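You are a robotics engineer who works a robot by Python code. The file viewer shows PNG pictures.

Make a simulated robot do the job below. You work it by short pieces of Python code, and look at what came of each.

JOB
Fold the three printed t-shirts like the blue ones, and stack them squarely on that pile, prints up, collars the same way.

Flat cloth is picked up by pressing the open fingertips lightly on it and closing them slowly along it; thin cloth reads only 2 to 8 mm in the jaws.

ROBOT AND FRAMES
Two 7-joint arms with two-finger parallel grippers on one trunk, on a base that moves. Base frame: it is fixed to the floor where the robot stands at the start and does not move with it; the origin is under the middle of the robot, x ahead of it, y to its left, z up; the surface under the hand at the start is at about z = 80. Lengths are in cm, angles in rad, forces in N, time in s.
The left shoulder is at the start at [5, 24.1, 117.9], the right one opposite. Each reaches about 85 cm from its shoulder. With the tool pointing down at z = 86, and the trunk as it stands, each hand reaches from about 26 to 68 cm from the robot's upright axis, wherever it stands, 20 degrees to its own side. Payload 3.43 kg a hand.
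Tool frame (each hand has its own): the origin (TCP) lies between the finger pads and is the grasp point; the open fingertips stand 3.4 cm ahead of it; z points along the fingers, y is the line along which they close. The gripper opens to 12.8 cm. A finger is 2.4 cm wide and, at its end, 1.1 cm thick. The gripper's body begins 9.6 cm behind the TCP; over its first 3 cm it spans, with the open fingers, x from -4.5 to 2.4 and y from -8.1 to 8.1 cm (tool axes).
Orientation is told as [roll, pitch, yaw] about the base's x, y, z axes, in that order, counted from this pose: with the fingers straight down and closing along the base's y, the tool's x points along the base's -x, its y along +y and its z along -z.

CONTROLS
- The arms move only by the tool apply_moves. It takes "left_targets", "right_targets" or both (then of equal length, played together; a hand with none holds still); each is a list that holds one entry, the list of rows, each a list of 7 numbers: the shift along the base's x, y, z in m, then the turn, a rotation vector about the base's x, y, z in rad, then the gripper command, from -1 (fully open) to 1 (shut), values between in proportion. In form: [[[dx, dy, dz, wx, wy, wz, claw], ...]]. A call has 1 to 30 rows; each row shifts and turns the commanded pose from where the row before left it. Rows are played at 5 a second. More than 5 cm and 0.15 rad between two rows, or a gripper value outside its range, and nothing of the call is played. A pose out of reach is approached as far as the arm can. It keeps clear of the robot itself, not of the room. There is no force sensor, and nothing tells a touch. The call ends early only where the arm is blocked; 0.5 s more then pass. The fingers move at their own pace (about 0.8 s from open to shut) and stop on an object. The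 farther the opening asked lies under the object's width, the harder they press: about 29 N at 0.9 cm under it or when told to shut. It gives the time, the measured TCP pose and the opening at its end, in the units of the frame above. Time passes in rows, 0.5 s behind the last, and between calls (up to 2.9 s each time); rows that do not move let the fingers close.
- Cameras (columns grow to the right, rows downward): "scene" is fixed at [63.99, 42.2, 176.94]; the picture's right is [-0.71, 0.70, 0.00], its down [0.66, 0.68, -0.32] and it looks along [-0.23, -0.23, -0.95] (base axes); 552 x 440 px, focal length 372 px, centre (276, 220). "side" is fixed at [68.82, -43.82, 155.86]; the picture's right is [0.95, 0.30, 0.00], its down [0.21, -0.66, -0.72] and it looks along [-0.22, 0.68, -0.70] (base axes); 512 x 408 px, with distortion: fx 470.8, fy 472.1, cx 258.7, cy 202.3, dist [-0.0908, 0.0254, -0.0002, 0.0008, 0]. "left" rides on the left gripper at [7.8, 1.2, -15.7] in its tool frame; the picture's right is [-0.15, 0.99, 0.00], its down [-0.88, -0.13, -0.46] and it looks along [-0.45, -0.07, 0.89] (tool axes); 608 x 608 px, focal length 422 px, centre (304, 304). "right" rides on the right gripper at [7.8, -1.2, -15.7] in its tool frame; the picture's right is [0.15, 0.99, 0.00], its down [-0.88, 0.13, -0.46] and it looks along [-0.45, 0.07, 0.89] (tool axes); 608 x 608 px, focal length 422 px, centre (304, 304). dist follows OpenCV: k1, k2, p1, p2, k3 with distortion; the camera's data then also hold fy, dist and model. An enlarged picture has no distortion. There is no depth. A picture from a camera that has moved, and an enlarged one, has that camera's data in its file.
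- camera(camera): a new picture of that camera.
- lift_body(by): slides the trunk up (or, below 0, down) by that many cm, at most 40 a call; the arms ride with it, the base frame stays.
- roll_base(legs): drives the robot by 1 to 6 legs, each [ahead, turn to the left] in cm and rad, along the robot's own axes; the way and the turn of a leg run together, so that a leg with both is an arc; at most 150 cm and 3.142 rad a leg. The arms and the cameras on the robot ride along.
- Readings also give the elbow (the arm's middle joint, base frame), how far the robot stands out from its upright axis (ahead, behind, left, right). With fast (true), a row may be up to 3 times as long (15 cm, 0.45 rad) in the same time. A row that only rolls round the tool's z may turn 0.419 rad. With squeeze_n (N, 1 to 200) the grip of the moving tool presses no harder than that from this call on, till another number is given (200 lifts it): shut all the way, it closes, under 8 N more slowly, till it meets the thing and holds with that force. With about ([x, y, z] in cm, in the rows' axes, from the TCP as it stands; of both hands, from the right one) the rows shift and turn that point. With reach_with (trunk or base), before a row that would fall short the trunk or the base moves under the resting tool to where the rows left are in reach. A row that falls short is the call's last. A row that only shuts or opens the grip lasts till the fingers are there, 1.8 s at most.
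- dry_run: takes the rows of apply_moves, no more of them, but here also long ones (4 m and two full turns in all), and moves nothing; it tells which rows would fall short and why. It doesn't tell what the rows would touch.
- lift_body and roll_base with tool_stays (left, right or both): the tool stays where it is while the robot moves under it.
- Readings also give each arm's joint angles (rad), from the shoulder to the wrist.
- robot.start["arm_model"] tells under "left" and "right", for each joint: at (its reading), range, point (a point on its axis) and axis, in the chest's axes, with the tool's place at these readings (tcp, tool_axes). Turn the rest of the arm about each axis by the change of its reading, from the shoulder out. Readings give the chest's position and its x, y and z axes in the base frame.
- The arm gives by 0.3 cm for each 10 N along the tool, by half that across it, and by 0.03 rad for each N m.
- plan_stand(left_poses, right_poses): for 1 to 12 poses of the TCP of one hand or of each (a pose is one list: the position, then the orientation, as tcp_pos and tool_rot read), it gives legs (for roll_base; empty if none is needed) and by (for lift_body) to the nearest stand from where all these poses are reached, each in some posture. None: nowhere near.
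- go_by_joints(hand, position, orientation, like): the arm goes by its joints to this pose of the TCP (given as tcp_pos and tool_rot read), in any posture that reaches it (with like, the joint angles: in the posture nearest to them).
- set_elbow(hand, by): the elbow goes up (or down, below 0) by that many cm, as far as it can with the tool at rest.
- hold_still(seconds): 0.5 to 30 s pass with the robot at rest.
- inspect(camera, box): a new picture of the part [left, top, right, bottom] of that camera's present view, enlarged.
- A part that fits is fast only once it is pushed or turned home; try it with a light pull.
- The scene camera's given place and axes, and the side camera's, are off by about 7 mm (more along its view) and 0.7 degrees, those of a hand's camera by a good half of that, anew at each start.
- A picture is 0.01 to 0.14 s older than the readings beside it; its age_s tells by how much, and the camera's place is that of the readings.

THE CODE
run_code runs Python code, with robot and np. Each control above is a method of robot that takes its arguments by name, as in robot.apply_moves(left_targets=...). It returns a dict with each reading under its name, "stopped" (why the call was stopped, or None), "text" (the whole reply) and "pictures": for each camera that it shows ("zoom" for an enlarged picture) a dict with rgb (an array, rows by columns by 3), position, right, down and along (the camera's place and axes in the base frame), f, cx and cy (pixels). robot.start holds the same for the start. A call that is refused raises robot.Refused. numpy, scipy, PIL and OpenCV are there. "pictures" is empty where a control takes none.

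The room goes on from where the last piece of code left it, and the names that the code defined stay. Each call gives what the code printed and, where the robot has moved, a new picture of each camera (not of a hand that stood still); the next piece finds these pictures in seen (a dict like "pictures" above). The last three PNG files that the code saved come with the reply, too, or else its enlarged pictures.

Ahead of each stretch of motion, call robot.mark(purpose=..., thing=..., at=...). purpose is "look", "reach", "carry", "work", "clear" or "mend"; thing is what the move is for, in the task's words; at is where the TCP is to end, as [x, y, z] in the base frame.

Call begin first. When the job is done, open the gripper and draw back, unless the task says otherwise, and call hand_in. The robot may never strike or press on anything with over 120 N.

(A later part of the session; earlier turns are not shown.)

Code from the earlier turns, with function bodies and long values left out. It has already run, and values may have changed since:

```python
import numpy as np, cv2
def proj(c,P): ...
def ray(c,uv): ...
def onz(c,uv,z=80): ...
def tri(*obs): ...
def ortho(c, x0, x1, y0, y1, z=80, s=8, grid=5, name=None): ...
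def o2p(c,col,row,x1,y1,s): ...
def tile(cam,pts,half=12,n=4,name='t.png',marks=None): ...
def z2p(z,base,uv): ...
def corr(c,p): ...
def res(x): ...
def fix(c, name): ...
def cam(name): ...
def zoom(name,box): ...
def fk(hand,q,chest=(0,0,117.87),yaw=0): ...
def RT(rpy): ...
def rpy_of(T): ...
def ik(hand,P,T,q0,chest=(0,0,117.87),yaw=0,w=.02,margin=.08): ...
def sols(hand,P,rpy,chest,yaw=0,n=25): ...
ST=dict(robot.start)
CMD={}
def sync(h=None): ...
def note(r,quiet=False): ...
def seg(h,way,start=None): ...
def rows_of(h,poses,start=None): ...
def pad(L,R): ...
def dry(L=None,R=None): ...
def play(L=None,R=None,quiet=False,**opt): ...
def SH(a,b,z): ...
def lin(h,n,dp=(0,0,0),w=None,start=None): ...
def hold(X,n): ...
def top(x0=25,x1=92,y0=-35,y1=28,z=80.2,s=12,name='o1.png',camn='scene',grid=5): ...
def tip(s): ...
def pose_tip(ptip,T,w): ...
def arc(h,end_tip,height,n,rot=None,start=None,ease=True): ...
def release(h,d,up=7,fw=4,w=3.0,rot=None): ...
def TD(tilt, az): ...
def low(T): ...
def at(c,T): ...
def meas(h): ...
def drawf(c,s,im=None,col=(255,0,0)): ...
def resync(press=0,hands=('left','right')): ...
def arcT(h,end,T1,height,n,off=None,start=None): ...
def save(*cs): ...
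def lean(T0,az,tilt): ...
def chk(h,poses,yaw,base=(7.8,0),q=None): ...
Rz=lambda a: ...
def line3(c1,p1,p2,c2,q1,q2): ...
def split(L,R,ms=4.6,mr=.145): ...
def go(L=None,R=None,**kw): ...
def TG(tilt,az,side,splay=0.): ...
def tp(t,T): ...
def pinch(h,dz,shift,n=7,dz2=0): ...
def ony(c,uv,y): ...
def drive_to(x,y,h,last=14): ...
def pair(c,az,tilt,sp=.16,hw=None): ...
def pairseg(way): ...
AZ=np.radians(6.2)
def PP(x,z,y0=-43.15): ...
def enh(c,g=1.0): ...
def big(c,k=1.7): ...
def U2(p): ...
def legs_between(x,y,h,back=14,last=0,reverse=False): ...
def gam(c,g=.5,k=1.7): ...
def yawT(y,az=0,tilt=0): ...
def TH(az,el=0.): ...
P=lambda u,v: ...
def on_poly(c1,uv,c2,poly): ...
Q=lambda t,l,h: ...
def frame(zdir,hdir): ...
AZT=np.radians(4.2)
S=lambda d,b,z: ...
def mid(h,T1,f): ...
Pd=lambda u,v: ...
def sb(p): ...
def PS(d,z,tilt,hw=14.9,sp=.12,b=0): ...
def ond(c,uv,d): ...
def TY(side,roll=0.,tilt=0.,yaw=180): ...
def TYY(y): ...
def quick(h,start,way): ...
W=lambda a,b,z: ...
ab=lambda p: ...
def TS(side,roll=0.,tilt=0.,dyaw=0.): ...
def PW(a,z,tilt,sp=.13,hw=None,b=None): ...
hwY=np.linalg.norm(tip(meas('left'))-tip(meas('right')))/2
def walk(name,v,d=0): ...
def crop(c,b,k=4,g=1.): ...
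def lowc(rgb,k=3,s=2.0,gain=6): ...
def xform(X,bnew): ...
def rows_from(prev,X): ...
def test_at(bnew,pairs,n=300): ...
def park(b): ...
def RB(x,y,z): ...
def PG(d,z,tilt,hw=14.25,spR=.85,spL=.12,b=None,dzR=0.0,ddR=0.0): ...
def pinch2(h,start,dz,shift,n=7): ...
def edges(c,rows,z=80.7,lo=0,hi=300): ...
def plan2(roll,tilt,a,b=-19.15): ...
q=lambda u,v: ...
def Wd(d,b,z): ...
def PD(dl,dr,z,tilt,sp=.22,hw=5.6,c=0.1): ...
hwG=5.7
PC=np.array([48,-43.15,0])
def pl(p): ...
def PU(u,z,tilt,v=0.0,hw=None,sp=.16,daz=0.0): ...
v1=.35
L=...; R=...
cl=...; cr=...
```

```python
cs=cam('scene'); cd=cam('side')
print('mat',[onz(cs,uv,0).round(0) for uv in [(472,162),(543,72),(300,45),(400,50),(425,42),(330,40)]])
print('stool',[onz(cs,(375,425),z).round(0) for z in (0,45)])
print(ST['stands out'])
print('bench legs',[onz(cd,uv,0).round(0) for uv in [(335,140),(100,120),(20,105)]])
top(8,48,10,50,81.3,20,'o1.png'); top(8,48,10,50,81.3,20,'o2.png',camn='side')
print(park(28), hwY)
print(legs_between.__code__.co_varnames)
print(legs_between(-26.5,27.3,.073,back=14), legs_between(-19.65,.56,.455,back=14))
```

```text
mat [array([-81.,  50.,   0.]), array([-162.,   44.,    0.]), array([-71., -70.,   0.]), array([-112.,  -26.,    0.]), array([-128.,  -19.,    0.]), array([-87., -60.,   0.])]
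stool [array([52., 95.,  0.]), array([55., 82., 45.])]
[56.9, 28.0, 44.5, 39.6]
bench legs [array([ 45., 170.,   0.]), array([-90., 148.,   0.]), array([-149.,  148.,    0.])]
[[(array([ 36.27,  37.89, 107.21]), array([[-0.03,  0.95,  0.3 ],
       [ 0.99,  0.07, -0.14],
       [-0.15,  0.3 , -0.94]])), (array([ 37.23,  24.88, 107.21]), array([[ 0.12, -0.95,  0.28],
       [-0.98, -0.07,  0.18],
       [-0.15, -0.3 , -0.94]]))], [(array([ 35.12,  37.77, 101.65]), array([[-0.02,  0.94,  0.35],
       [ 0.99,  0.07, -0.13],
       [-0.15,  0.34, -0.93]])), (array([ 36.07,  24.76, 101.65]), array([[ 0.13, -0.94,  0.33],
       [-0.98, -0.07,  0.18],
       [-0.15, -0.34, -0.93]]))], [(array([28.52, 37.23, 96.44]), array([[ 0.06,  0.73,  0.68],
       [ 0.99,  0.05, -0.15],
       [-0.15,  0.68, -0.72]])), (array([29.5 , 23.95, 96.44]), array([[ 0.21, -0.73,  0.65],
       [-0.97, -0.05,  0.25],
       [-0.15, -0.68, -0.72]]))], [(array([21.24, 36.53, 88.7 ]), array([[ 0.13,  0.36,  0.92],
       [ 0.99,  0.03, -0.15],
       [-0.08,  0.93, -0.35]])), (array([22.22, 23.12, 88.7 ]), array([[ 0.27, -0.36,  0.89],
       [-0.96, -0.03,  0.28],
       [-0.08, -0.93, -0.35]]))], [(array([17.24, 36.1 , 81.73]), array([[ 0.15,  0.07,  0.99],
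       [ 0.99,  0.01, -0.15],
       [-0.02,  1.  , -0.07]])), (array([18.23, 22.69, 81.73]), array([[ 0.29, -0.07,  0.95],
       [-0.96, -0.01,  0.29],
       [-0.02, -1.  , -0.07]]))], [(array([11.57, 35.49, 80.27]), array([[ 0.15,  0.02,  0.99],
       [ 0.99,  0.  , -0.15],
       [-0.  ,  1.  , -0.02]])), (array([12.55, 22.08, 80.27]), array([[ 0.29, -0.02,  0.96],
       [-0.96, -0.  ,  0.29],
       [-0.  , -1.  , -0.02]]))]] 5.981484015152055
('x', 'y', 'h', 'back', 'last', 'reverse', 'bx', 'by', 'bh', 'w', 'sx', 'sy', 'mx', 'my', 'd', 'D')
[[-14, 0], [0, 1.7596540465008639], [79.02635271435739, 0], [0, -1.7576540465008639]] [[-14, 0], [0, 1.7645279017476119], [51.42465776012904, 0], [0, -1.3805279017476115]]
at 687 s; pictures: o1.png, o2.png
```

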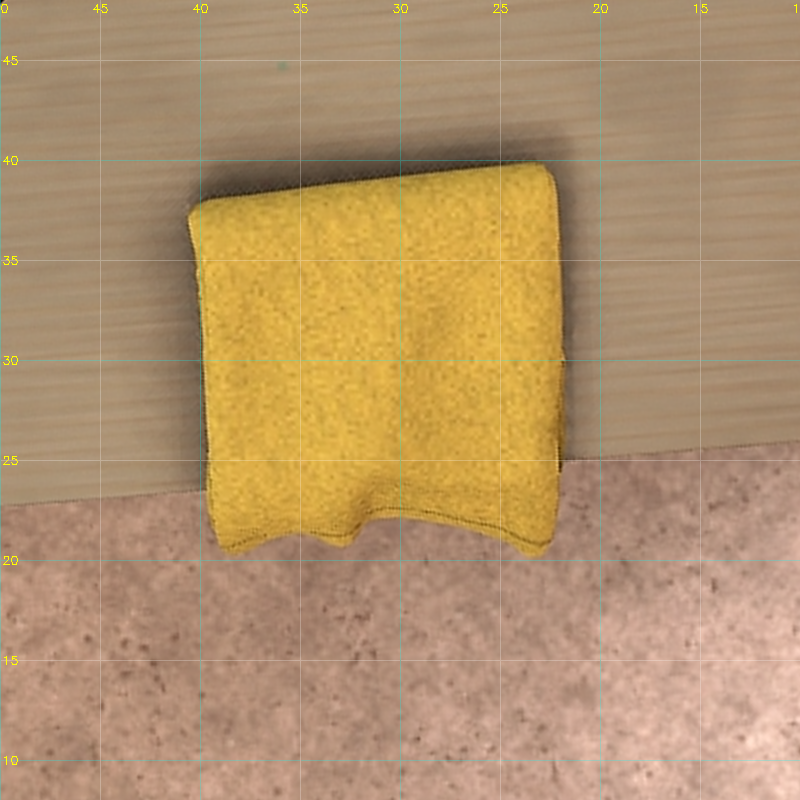

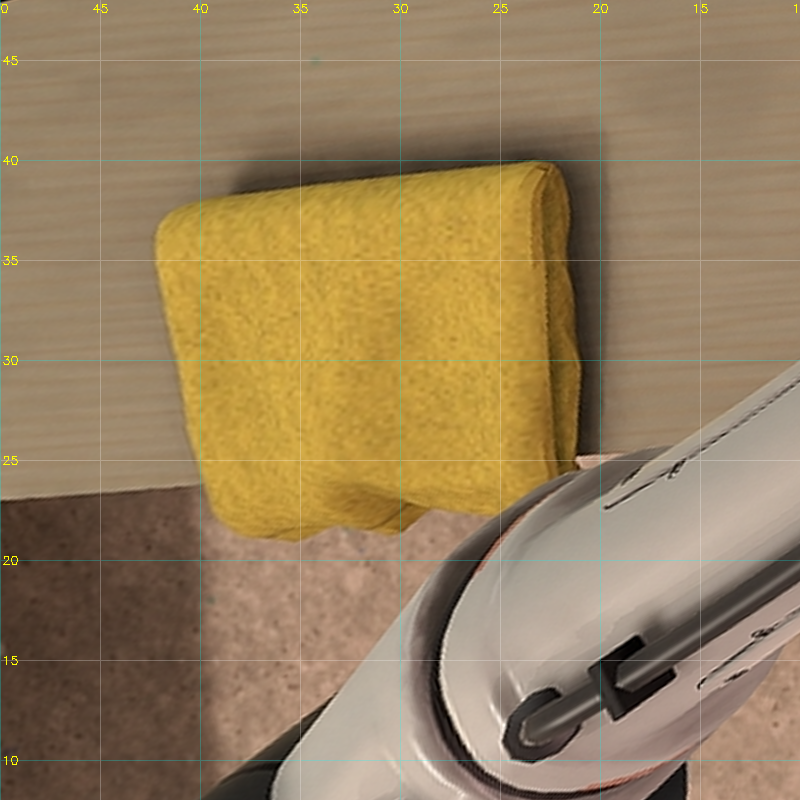

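```python
robot.mark(purpose='reach',thing='folded yellow t-shirt',at=[19.5,30.7,80.7])
r=robot.roll_base(legs=legs_between(-26.6,27.2,.073,back=14)); note(r)
resync()
print(sb(tip(CMD['left'])),sb(tip(CMD['right'])), sb(np.array([23.7,30.9,80])))
```

```text
t 700.6 stop None base [-27.93, 26.55, 0.102] chest [-27.7, 26.61, 117.81]
  left [20.13, 41.27, 102.28] [-0.051, -0.16, -1.424] open 4.51 | cmd [ 56.31 -34.71 102.35] q [ 1.61  0.52 -1.39  1.52  1.72 -1.66 -0.5 ]
  right [21.98, 26.97, 102.42] [0.052, -0.162, 1.701] open 4.52 | cmd [ 57.85 -48.91 102.35] q [ 1.67  0.36 -1.47  1.4   1.77 -1.61 -0.54]
[-1.6 39.1 98.9] [-1.3 25.8 99.1] [ 1. 29. 80.]
at 701 s; pictures: scene, right, left, side
```

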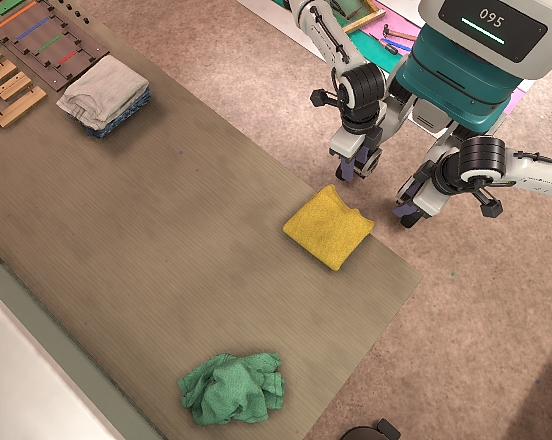

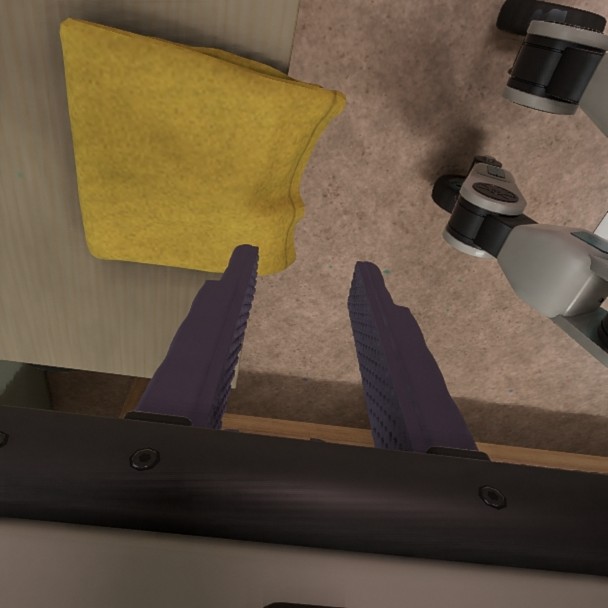

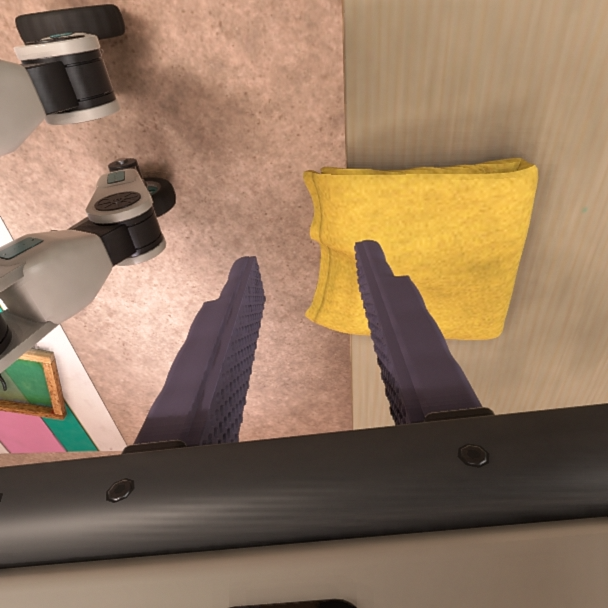

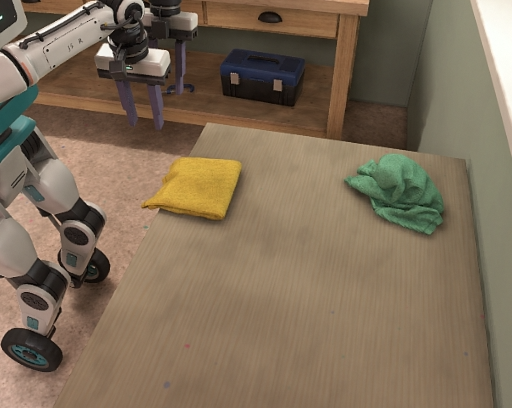

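```python
ax=np.array([np.cos(AZT),np.sin(AZT),0]); nn=np.array([-np.sin(AZT),np.cos(AZT),0])
axP=np.array([np.cos(AZ),np.sin(AZ),0]); nnP=np.array([-np.sin(AZ),np.cos(AZ),0])
def pl(p): 
    p=np.array(p,float); return np.array([(p-PC)@axP,(p-PC)@nnP,p[2]]).round(2)
def PU(u,z,tilt,v=0.0,hw=None,sp=.16,daz=0.0):
    c=PC+u*axP+v*nnP; c[2]=z
    return pair(c,AZ+daz,tilt,sp,hwG if hw is None else hw)
print(sb(np.array([23.7,30.9,80])), S(0,0,80), S(10,10,80))
cl=cam('left'); cr=cam('right')
print('edge',[sb(onz(cl,uv,80)) for uv in [(343,5),(346,160),(351,345),(353,425)]],[sb(onz(cr,uv,80)) for uv in [(299,3),(288,72)]])
for nm,a_,b_ in [('fold L',(537,167),(90,255)),('fold R',(500,335),(61,22)),('hem L',(304,172),(291,265)),('hem R',(306,314),(345,97)),('hem mid',(310,237),(304,210))]:
    p,e=tri((cl,a_),(cr,b_)); print(nm,sb(p),e)
print('sides',[sb(onz(cl,uv,81.7)) for uv in [(350,168),(430,168)]],[sb(onz(cr,uv,81.7)) for uv in [(290,80),(195,48)]])
```

```text
[-0. 29. 80.] [25.85  2.   80.  ] [35.09 12.71 80.  ]
edge [array([-0.3, 48.8, 80. ]), array([-0.3, 38.1, 80. ]), array([-0.1, 17.2, 80. ]), array([-0. ,  2.8, 80. ])] [array([-0. , 15.5, 80. ]), array([-0.1, 19.8, 80. ])]
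fold L [14.4 37.4 82.7] [0.04, 0.04]
fold R [15.1 19.8 82.3] [0.04, 0.04]
hem L [-3.9 37.  79. ] [0.05, 0.05]
hem R [-5.  20.8 78.5] [0.02, 0.02]
hem mid [-3.8 30.8 79.3] [0.01, 0.01]
sides [array([-0. , 38. , 81.7]), array([ 6.4, 37.6, 81.7])] [array([-0.3, 20. , 81.7]), array([ 6.5, 19.5, 81.7])]
at 701 s; pictures: none, as the robot has not moved
```

```python
bY=28.7; hwY=6.0
def PY(d,z,tilt,sp=.2,dd=0.0):
    TL=TG(tilt,AZT,1,sp); TR=TG(tilt,AZT,-1,sp)
    return [(tp(S(d-dd,bY+hwY,z),TL),TL),(tp(S(d+dd,bY-hwY,z),TR),TR)]
L,R=pairseg([(6,PY(-6.5,93,.6,.18),6.5),(5,PY(-9,84.5,1.2),9.0),(3,PY(-8.3,79.9,1.55),9.5),(4,PY(-3,79.7,1.55),9.5)])
if dry(*split(L,R)):
    r=go(L,R)
    zl=zoom('left',[180,100,480,400]); zr=zoom('right',[130,100,430,400]); save(zl,zr)
```

```text
left n 18 max step 2.35 0.12
right n 18 max step 2.34 0.12
every row is in reach
left n 18 max step 2.35 0.12
right n 18 max step 2.34 0.12
every row is in reach
t 704.7 stop None base [-27.93, 26.55, 0.104] chest [-27.71, 26.62, 117.86]
  left [17.16, 36.99, 79.75] [1.551, -0.003, -1.694] open 9.51 | cmd [16.94 36.82 79.77] q [ 0.81  0.44 -2.06  1.69 -0.96 -1.5   0.56]
  right [18.1, 23.48, 79.73] [-1.552, -0.001, 1.84] open 9.48 | cmd [17.92 23.5  79.77] q [ 0.82  0.45 -2.09  1.7  -0.94 -1.57  0.56]
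at 705 s; pictures: scene, right, left, side, p0.png, p1.png
```

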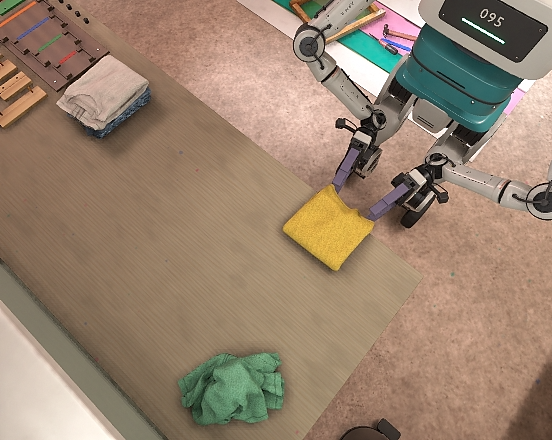

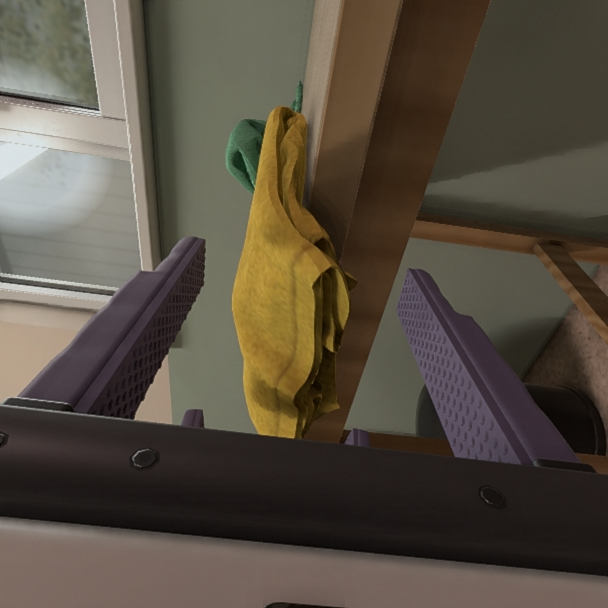

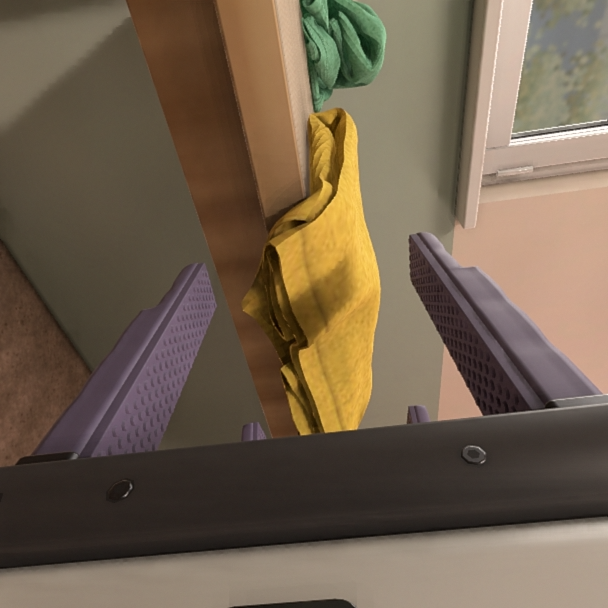

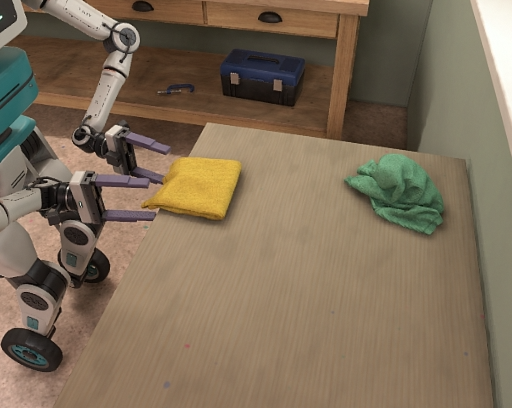

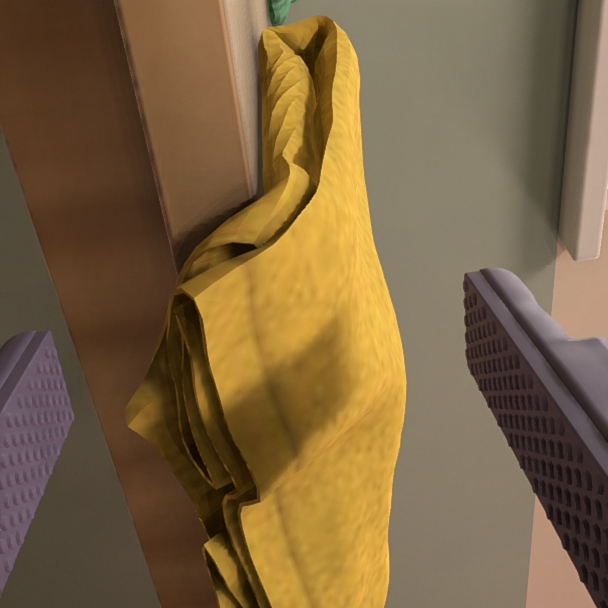

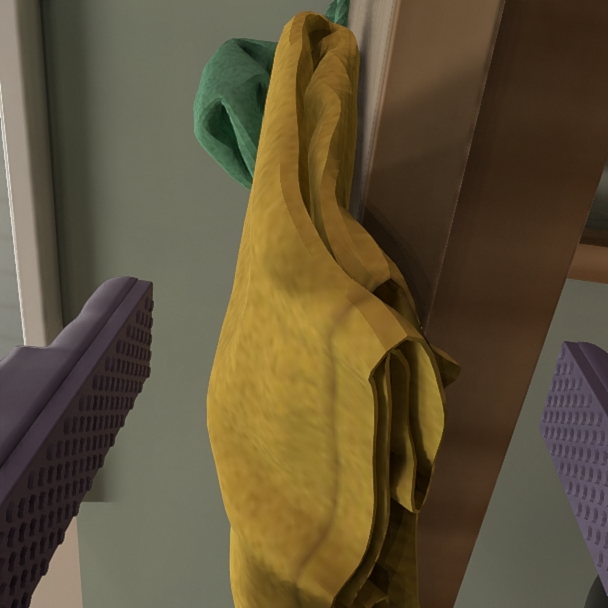

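```python
cl=cam('left'); cr=cam('right')
p,e=tri((cl,(242,305)),(cr,(339,408))); print(sb(p),e)
for b in (22.7,23.5,24.2):
    o,dv=ray(zr,(460,370)); t=(b-sb(o)[1]-0)/(dv@nn); print(b,sb(o+t*dv))
print(sb(tip(meas('left'))),sb(tip(meas('right'))))
```

```text
[-2.1 32.9 75.9] [0.12, 0.12]
22.7 [-2.4 22.7 77. ]
23.5 [-1.2 23.5 76.7]
24.2 [-0.2 24.2 76.5]
[-2.8 34.9 79.7] [-2.8 22.7 79.7]
at 705 s; pictures: none, as the robot has not moved
```

```python
L,R=pairseg([(3,PY(-.9,79.6,1.57),9.5),(3,PY(-2.2,80.4,1.6),6.5),(2,PY(-2.3,81.0,1.58),4.6),(3,PY(-.95,81.0,1.55,dd=.1),3.6),(3,PY(-.95,80.9,1.55,dd=.1),0),(2,PY(-.95,80.9,1.55,dd=.1),0)])
if dry(*split(L,R)):
    r=go(L,R)
    print(sb(tip(meas('left'))),sb(tip(meas('right'))))
    zl=zoom('left',[200,150,420,430]); zr=zoom('right',[200,150,420,430]); save(zl,zr)
    top(8,48,10,50,81.5,20,'o1.png')
```

```text
left n 16 max step 1.11 0.01
right n 16 max step 1.11 0.01
every row is in reach
left n 16 max step 1.11 0.01
right n 16 max step 1.11 0.01
every row is in reach
t 714.2 stop None base [-27.92, 26.55, 0.104] chest [-27.7, 26.62, 117.78]
  left [19.0, 37.05, 81.09] [1.552, -0.006, -1.694] open 0.75 | cmd [18.89 36.96 80.97] q [ 0.86  0.45 -2.05  1.7  -0.93 -1.46  0.55]
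  right [20.05, 23.75, 81.03] [-1.551, 0.002, 1.843] open 0.74 | cmd [20.07 23.66 80.97] q [ 0.86  0.46 -2.07  1.71 -0.9  -1.52  0.55]
[-0.9 34.8 81. ] [-0.9 22.8 81. ]
at 714 s; pictures: scene, right, left, side, p0.png, p1.png, o1.png
```

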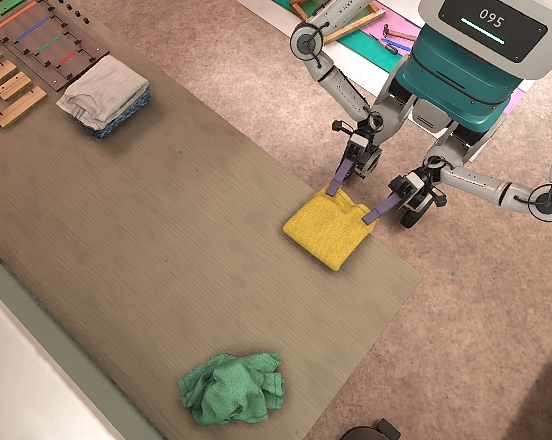

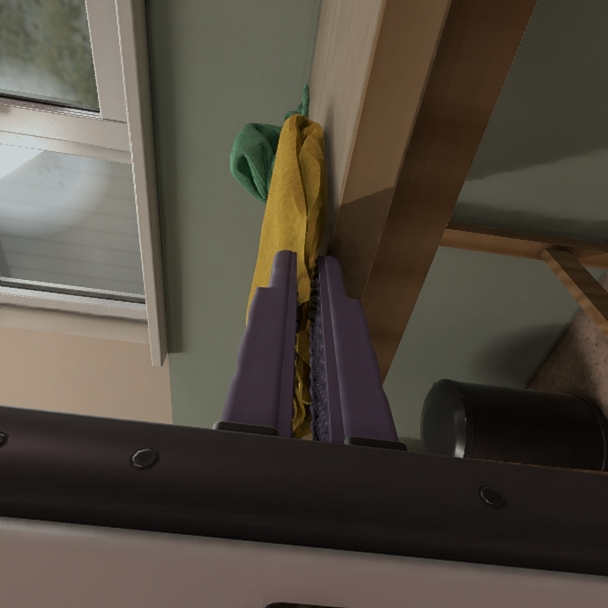

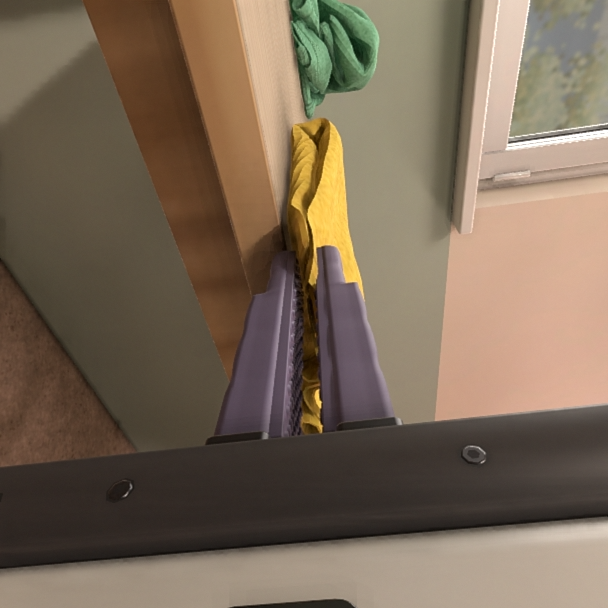

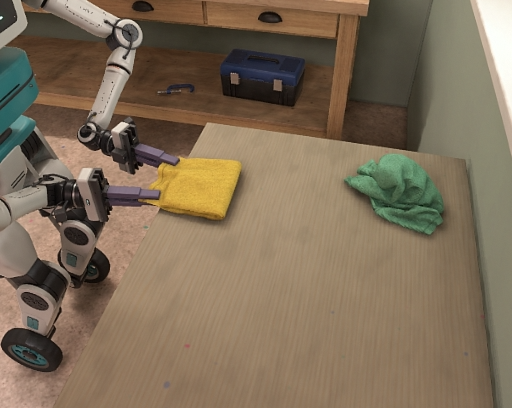

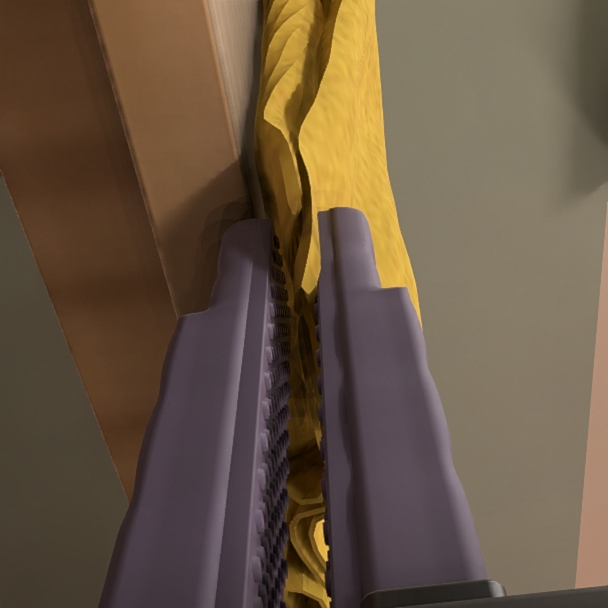

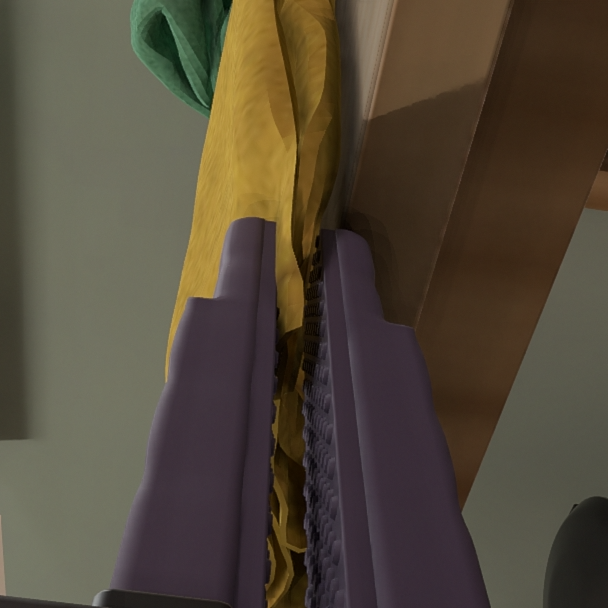

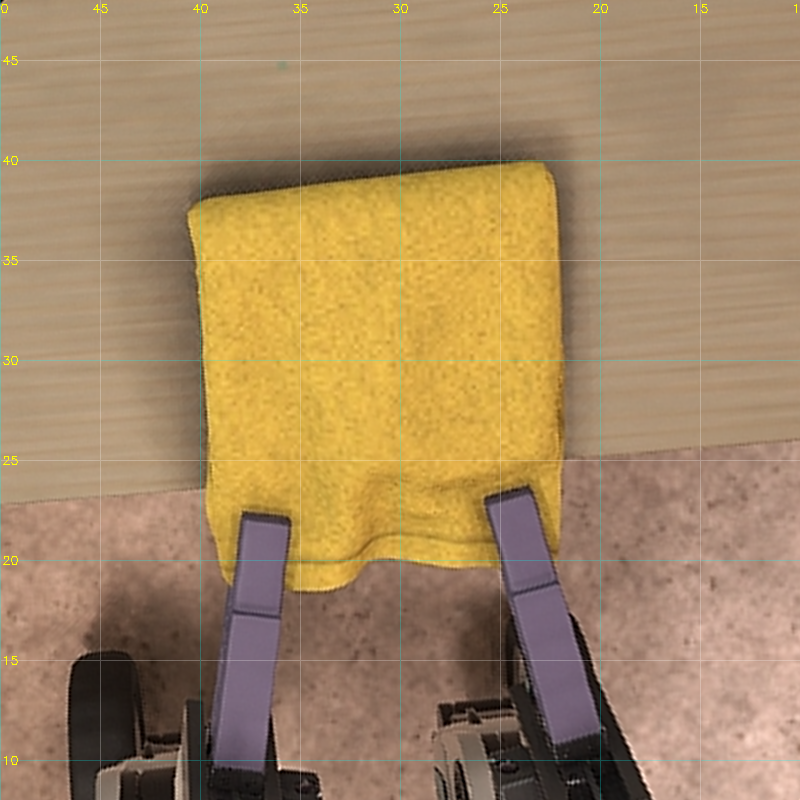

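```python
resync(); CMD['left']['w']=0; CMD['right']['w']=0
bx,by,bh=ST['robot x, y, heading']
cc=[bx+33.3*np.cos(bh),by+33.3*np.sin(bh),112]
robot.mark(purpose='carry',thing='folded yellow t-shirt, to the pile',at=[55,-42.4,91.5])
L,R=pairseg([(5,PY(.3,87.5,1.3,.2),0),(7,PY(6.5,98,.75,.18),0),(8,PY(4,108.5,.15,.16),0),(9,pair(cc,bh,.05,.16,5.95),0)])
print(drive_to(8.5,-47.3,np.radians(6)))
if dry(*split(L,R)):
    r=go(L,R)
```

```text
[[0, -1.3845255325742514], [78.6015852786959, 0], [0, 1.3852452876939108], [14.0, 0]]
left n 29 max step 3.73 0.079
right n 29 max step 3.66 0.079
every row is in reach
left n 29 max step 3.73 0.079
right n 29 max step 3.66 0.079
every row is in reach
t 720.6 stop None base [-27.92, 26.55, 0.104] chest [-27.67, 26.63, 117.8]
  left [4.23, 36.56, 115.27] [0.053, -0.159, -1.478] open 0.73 | cmd [  4.36  36.45 115.35] q [ 1.89  0.54 -1.19  2.    2.02 -1.76  0.02]
  right [5.91, 23.36, 115.12] [-0.053, -0.16, 1.682] open 0.72 | cmd [  5.71  23.53 115.35] q [ 1.89  0.53 -1.2   1.99  2.01 -1.76  0.01]
at 721 s; pictures: scene, right, left, side
```

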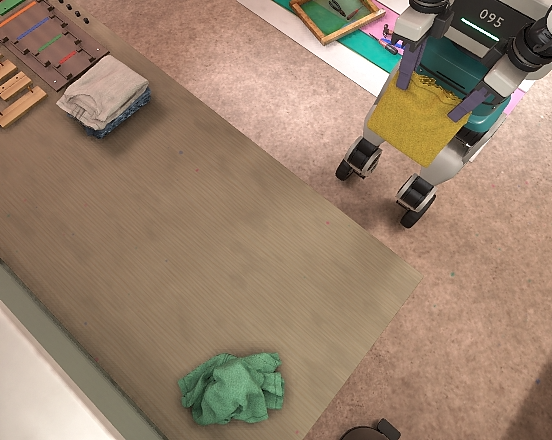

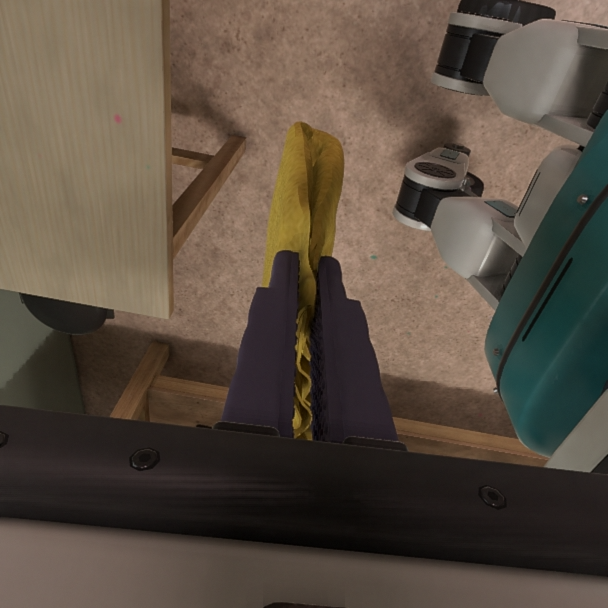

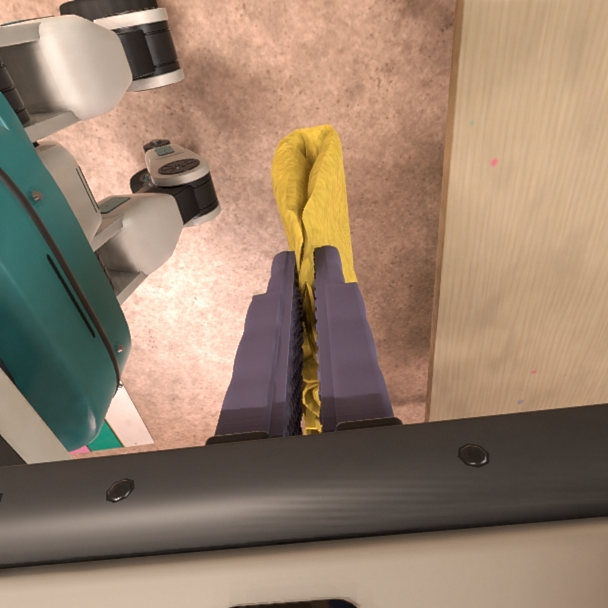

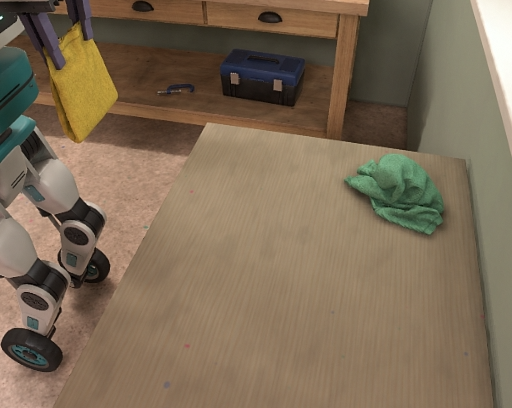

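```python
top(30,70,-62,-22,85.8,20,'o1.png')
r=robot.roll_base(legs=drive_to(9.2,-47.3,np.radians(6))); note(r)
resync(); CMD['left']['w']=0; CMD['right']['w']=0
print(pl(tip(CMD['left'])),pl(tip(CMD['right'])))
```

```text
t 734.5 stop None base [9.8, -46.67, 0.108] chest [9.64, -46.67, 117.97]
  left [41.46, -36.39, 115.25] [0.047, -0.16, -1.463] open 0.7 | cmd [  4.36  36.45 115.35] q [ 1.89  0.54 -1.19  2.    2.02 -1.76  0.03]
  right [43.18, -49.5, 115.1] [-0.047, -0.158, 1.69] open 0.72 | cmd [  5.71  23.53 115.35] q [ 1.89  0.52 -1.2   1.98  2.01 -1.76  0.01]
[ -5.61   6.89 111.9 ] [ -5.32  -5.26 111.75]
at 735 s; pictures: scene, right, left, side, o1.png
```

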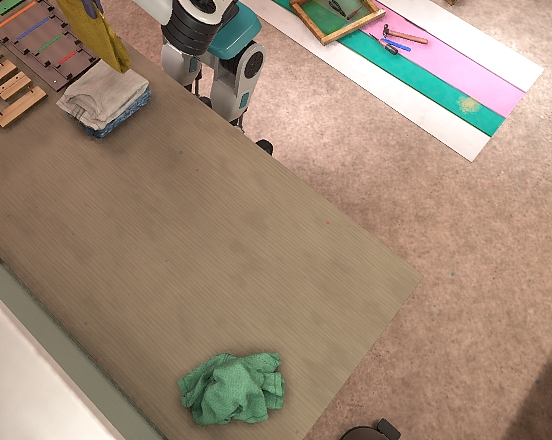

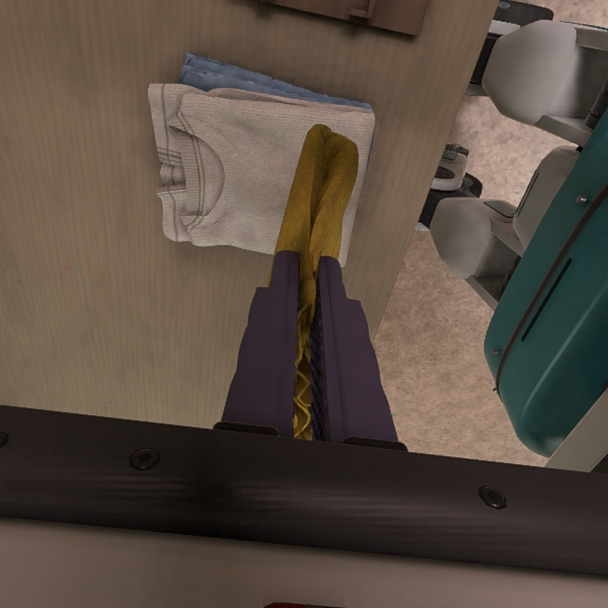

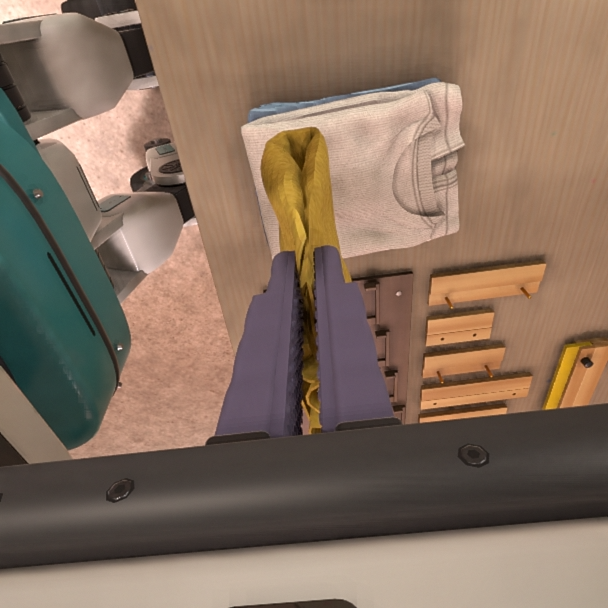

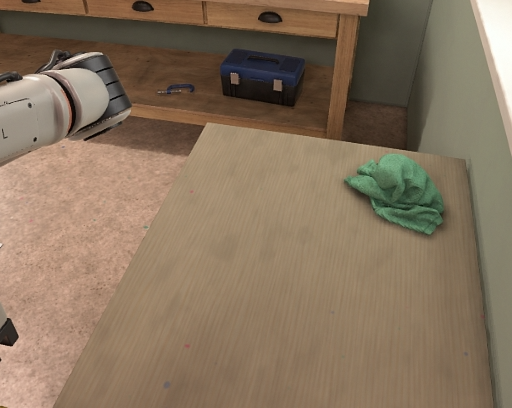

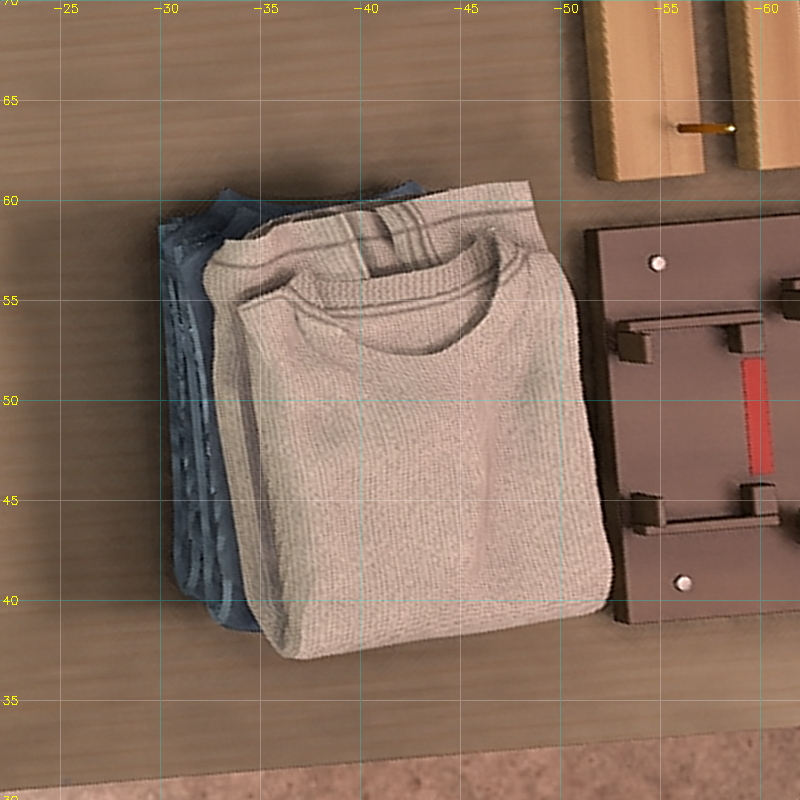

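```python
hY=5.95
L,R=pairseg([(8,PU(-9.6,104.0,.03,.2,hY),0)])
if dry(*split(L,R)):
    r=go(L,R)
    zl=zoom('left',[180,40,480,340]); zr=zoom('right',[130,40,430,340]); zs=zoom('scene',[50,20,170,140]); save(zl,zr,gam(zs,1,1.5))
```

```text
left n 8 max step 1.11 0.002
right n 8 max step 1.1 0.002
every row is in reach
left n 8 max step 1.11 0.002
right n 8 max step 1.1 0.002
every row is in reach
t 739.7 stop None base [9.65, -46.57, 0.11] chest [9.68, -46.66, 117.97]
  left [37.58, -37.49, 107.27] [0.034, -0.165, -1.465] open 0.7 | cmd [ 37.63 -37.55 107.36] q [ 1.76  0.56 -1.26  2.25  1.9  -1.62  0.18]
  right [39.22, -50.52, 107.48] [-0.028, -0.163, 1.682] open 0.72 | cmd [ 39.04 -50.45 107.36] q [ 1.76  0.59 -1.25  2.26  1.91 -1.63  0.16]
at 740 s; pictures: scene, right, left, side, p0.png, p1.png, p2.png
```

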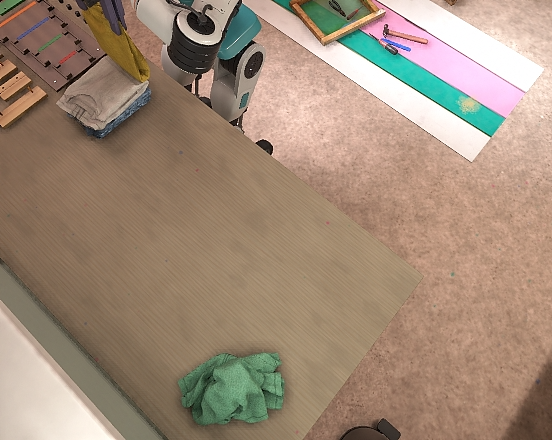

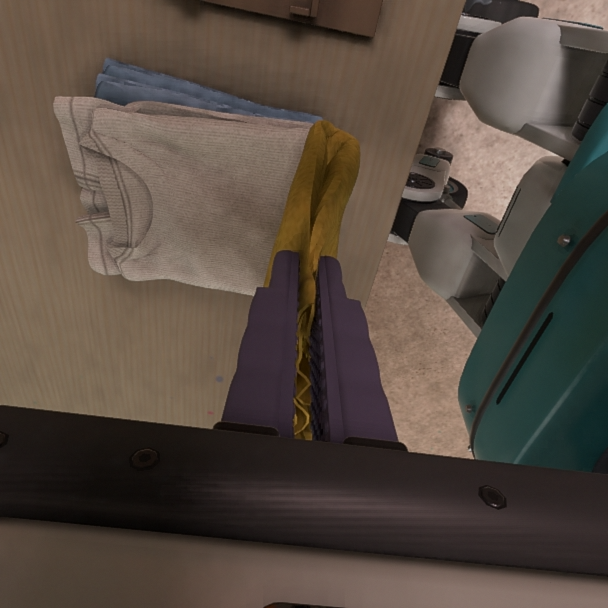

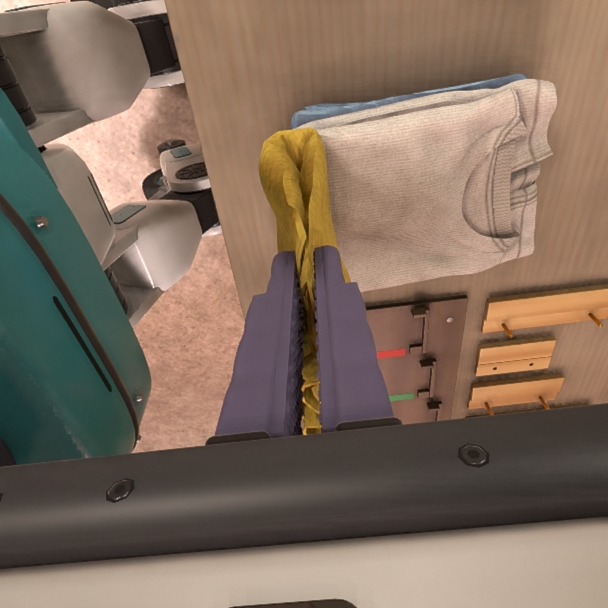

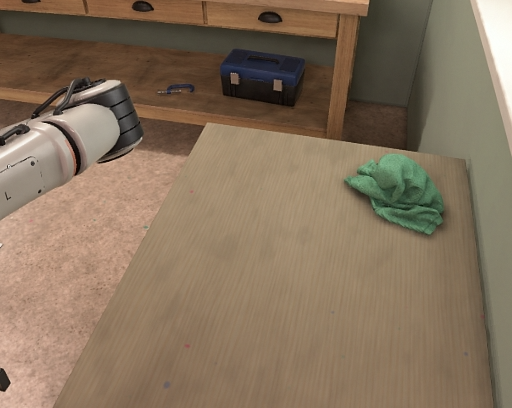

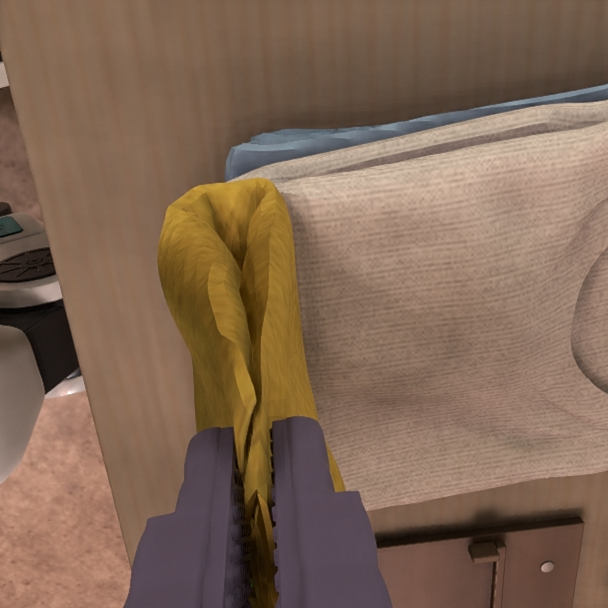

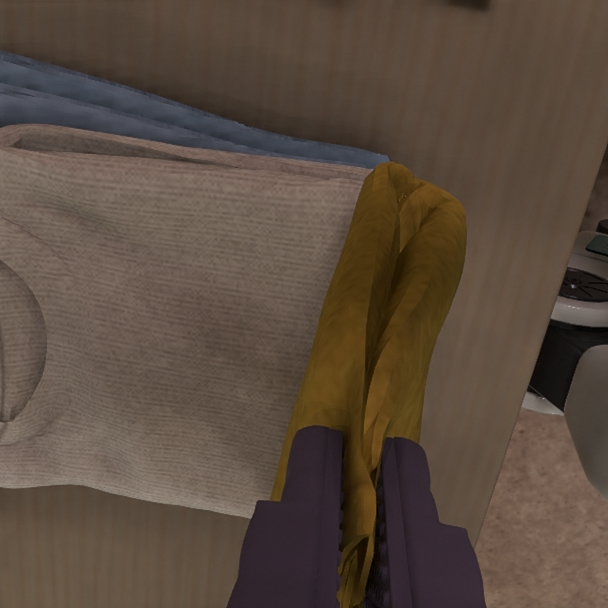

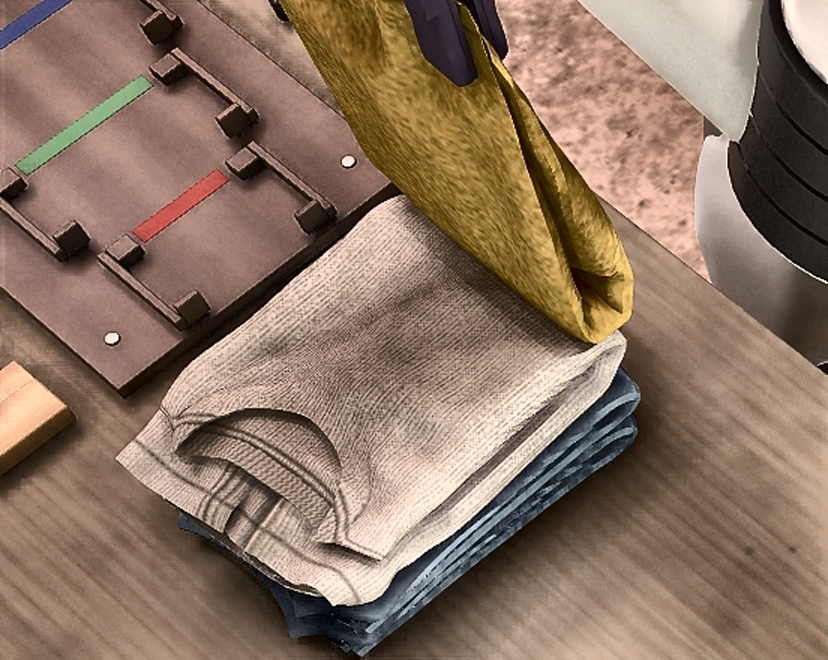

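```python
for a_,b_ in [((190,187),(630,312)),((274,182),(590,341))]:
    p,e=tri((zl,a_),(zs,(b_[0]/1.5,b_[1]/1.5))); print(pl(p),e)
print('packet L',[pl(onz(zl,uv,88.3)) for uv in [(190,187),(274,182)]],'R',[pl(onz(zr,uv,88.3)) for uv in [(378,165),(455,197)]])
print('grey L',[pl(onz(zl,uv,86.2)) for uv in [(290,182),(450,150)]],'R',[pl(onz(zr,uv,85.5)) for uv in [(365,181),(150,165)]])
```

```text
[-10.65   8.85  88.05] [0.12, 0.12]
[-7.76  8.72 88.32] [0.07, 0.07]
packet L [array([-10.74,   8.97,  88.3 ]), array([-7.7 ,  8.67, 88.3 ])] R [array([-9.07, -9.39, 88.3 ]), array([-12.04,  -8.75,  88.3 ])]
grey L [array([-6.99,  8.04, 86.2 ]), array([-0.78,  8.25, 86.2 ])] R [array([-8.68, -8.1 , 85.5 ]), array([-0.14, -7.31, 85.5 ])]
at 740 s; pictures: none, as the robot has not moved
```

```python
v0=.4
L,R=pairseg([(3,PU(-9.4,102.5,0,v0,hY),0),(3,PU(-6.7,101.5,-.1,v0,hY),0),(6,PU(.3,97.2,-.35,v0,hY),0),(5,PU(4.3,91.4,-.55,v0,hY),0),(4,PU(5.1,88.3,-.62,v0,hY),0)])
if dry(*split(L,R)):
    r=go(L,R)
    cl=cam('left'); cr=cam('right')
    zs=zoom('scene',[50,30,170,150]); save(gam(zs,1,1.5))
```

```text
left n 21 max step 1.69 0.042
right n 21 max step 1.69 0.042
every row is in reach
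left n 21 max step 1.69 0.042
right n 21 max step 1.69 0.042
every row is in reach
t 744.4 stop None base [9.65, -46.57, 0.11] chest [9.56, -46.75, 118.18]
  left [54.2, -35.51, 91.04] [-0.615, -0.13, -1.365] open 0.69 | cmd [ 54.26 -35.54  91.03] q [ 1.37  0.2  -1.46  0.94  1.92 -1.84 -0.73]
  right [55.78, -48.43, 91.11] [0.625, -0.124, 1.586] open 0.72 | cmd [ 55.67 -48.44  91.03] q [ 1.38  0.2  -1.46  0.92  1.92 -1.86 -0.75]
at 745 s; pictures: scene, right, left, side, p0.png
```

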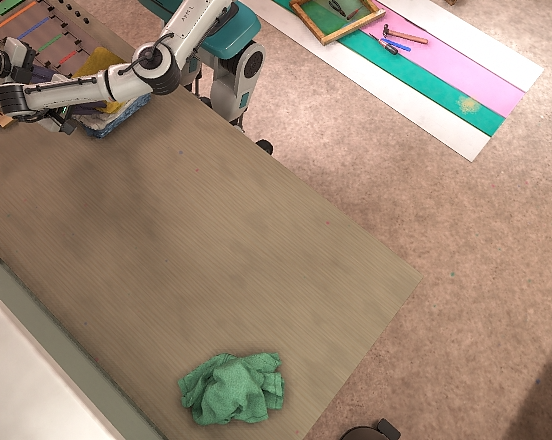

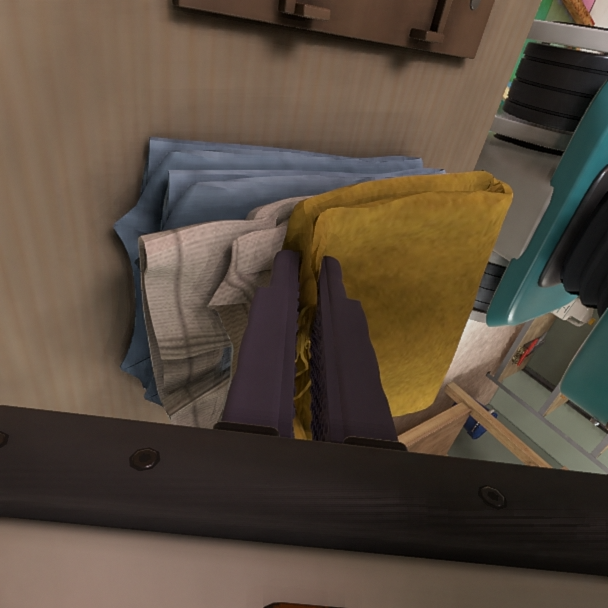

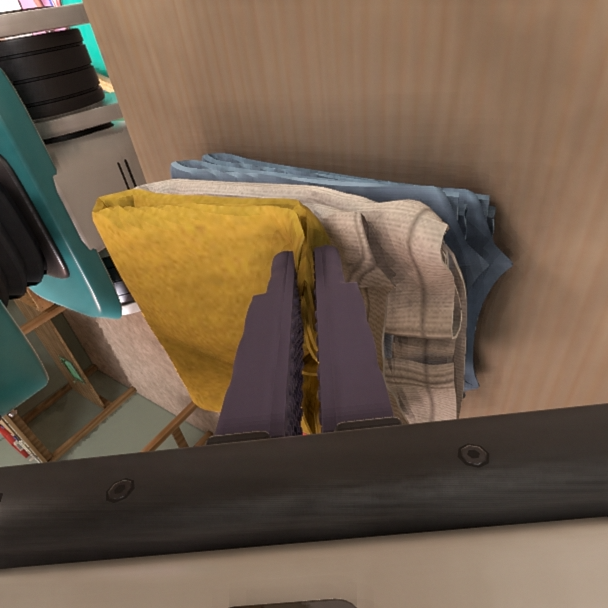

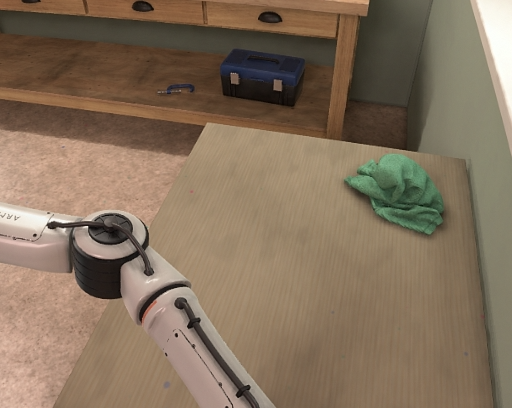

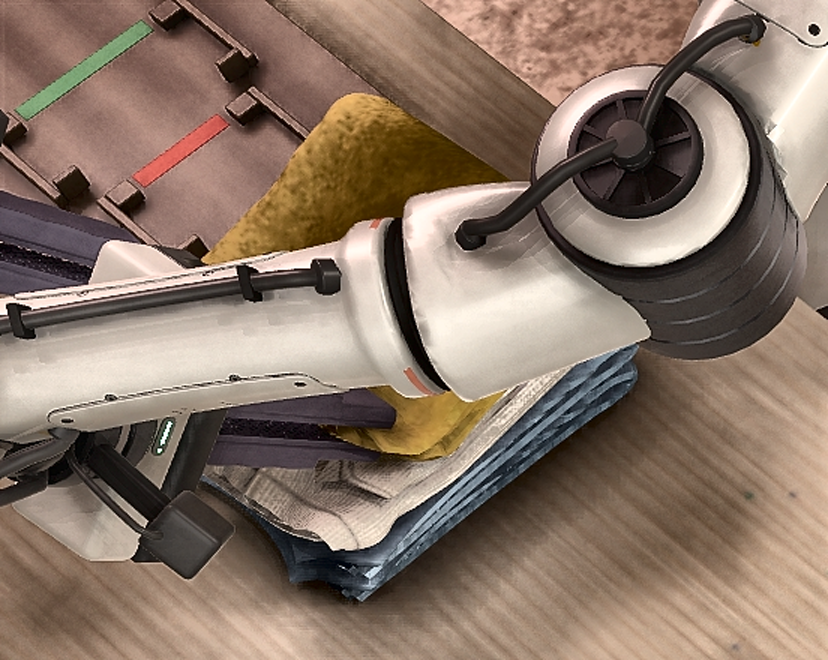

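```python
p,e=tri((cr,(512,192)),(zs,(350/1.5,95/1.5))); print('R top corner',pl(p),e)
for z in (88,89,90): print(z,pl(onz(cl,(93,210),z)),pl(onz(cl,(195,403),z)),pl(onz(cr,(512,192),z)),pl(onz(cr,(432,403),z)))
for a_,b_ in [((93,210),(432,403)),((195,403),(512,192))]:
    p,e=tri((cl,a_),(cr,b_)); print(pl(p),e)
```

```text
R top corner [-7.91 -9.1  89.4 ] [0.14, 0.14]
88 [-13.24   7.07  88.  ] [-11.27 -12.3   88.  ] [-11.    -8.27  88.  ] [-14.06  14.03  88.  ]
89 [-11.15   7.81  89.  ] [ -9.33 -10.16  89.  ] [-9.   -8.87 89.  ] [-11.83  11.79  89.  ]
90 [-9.06  8.54 90.  ] [-7.38 -8.01 90.  ] [-6.99 -9.47 90.  ] [-9.6   9.55 90.  ]
[-8.69  8.68 90.29] [0.11, 0.11]
[-8.32 -9.08 89.43] [0.08, 0.08]
at 745 s; pictures: none, as the robot has not moved
```

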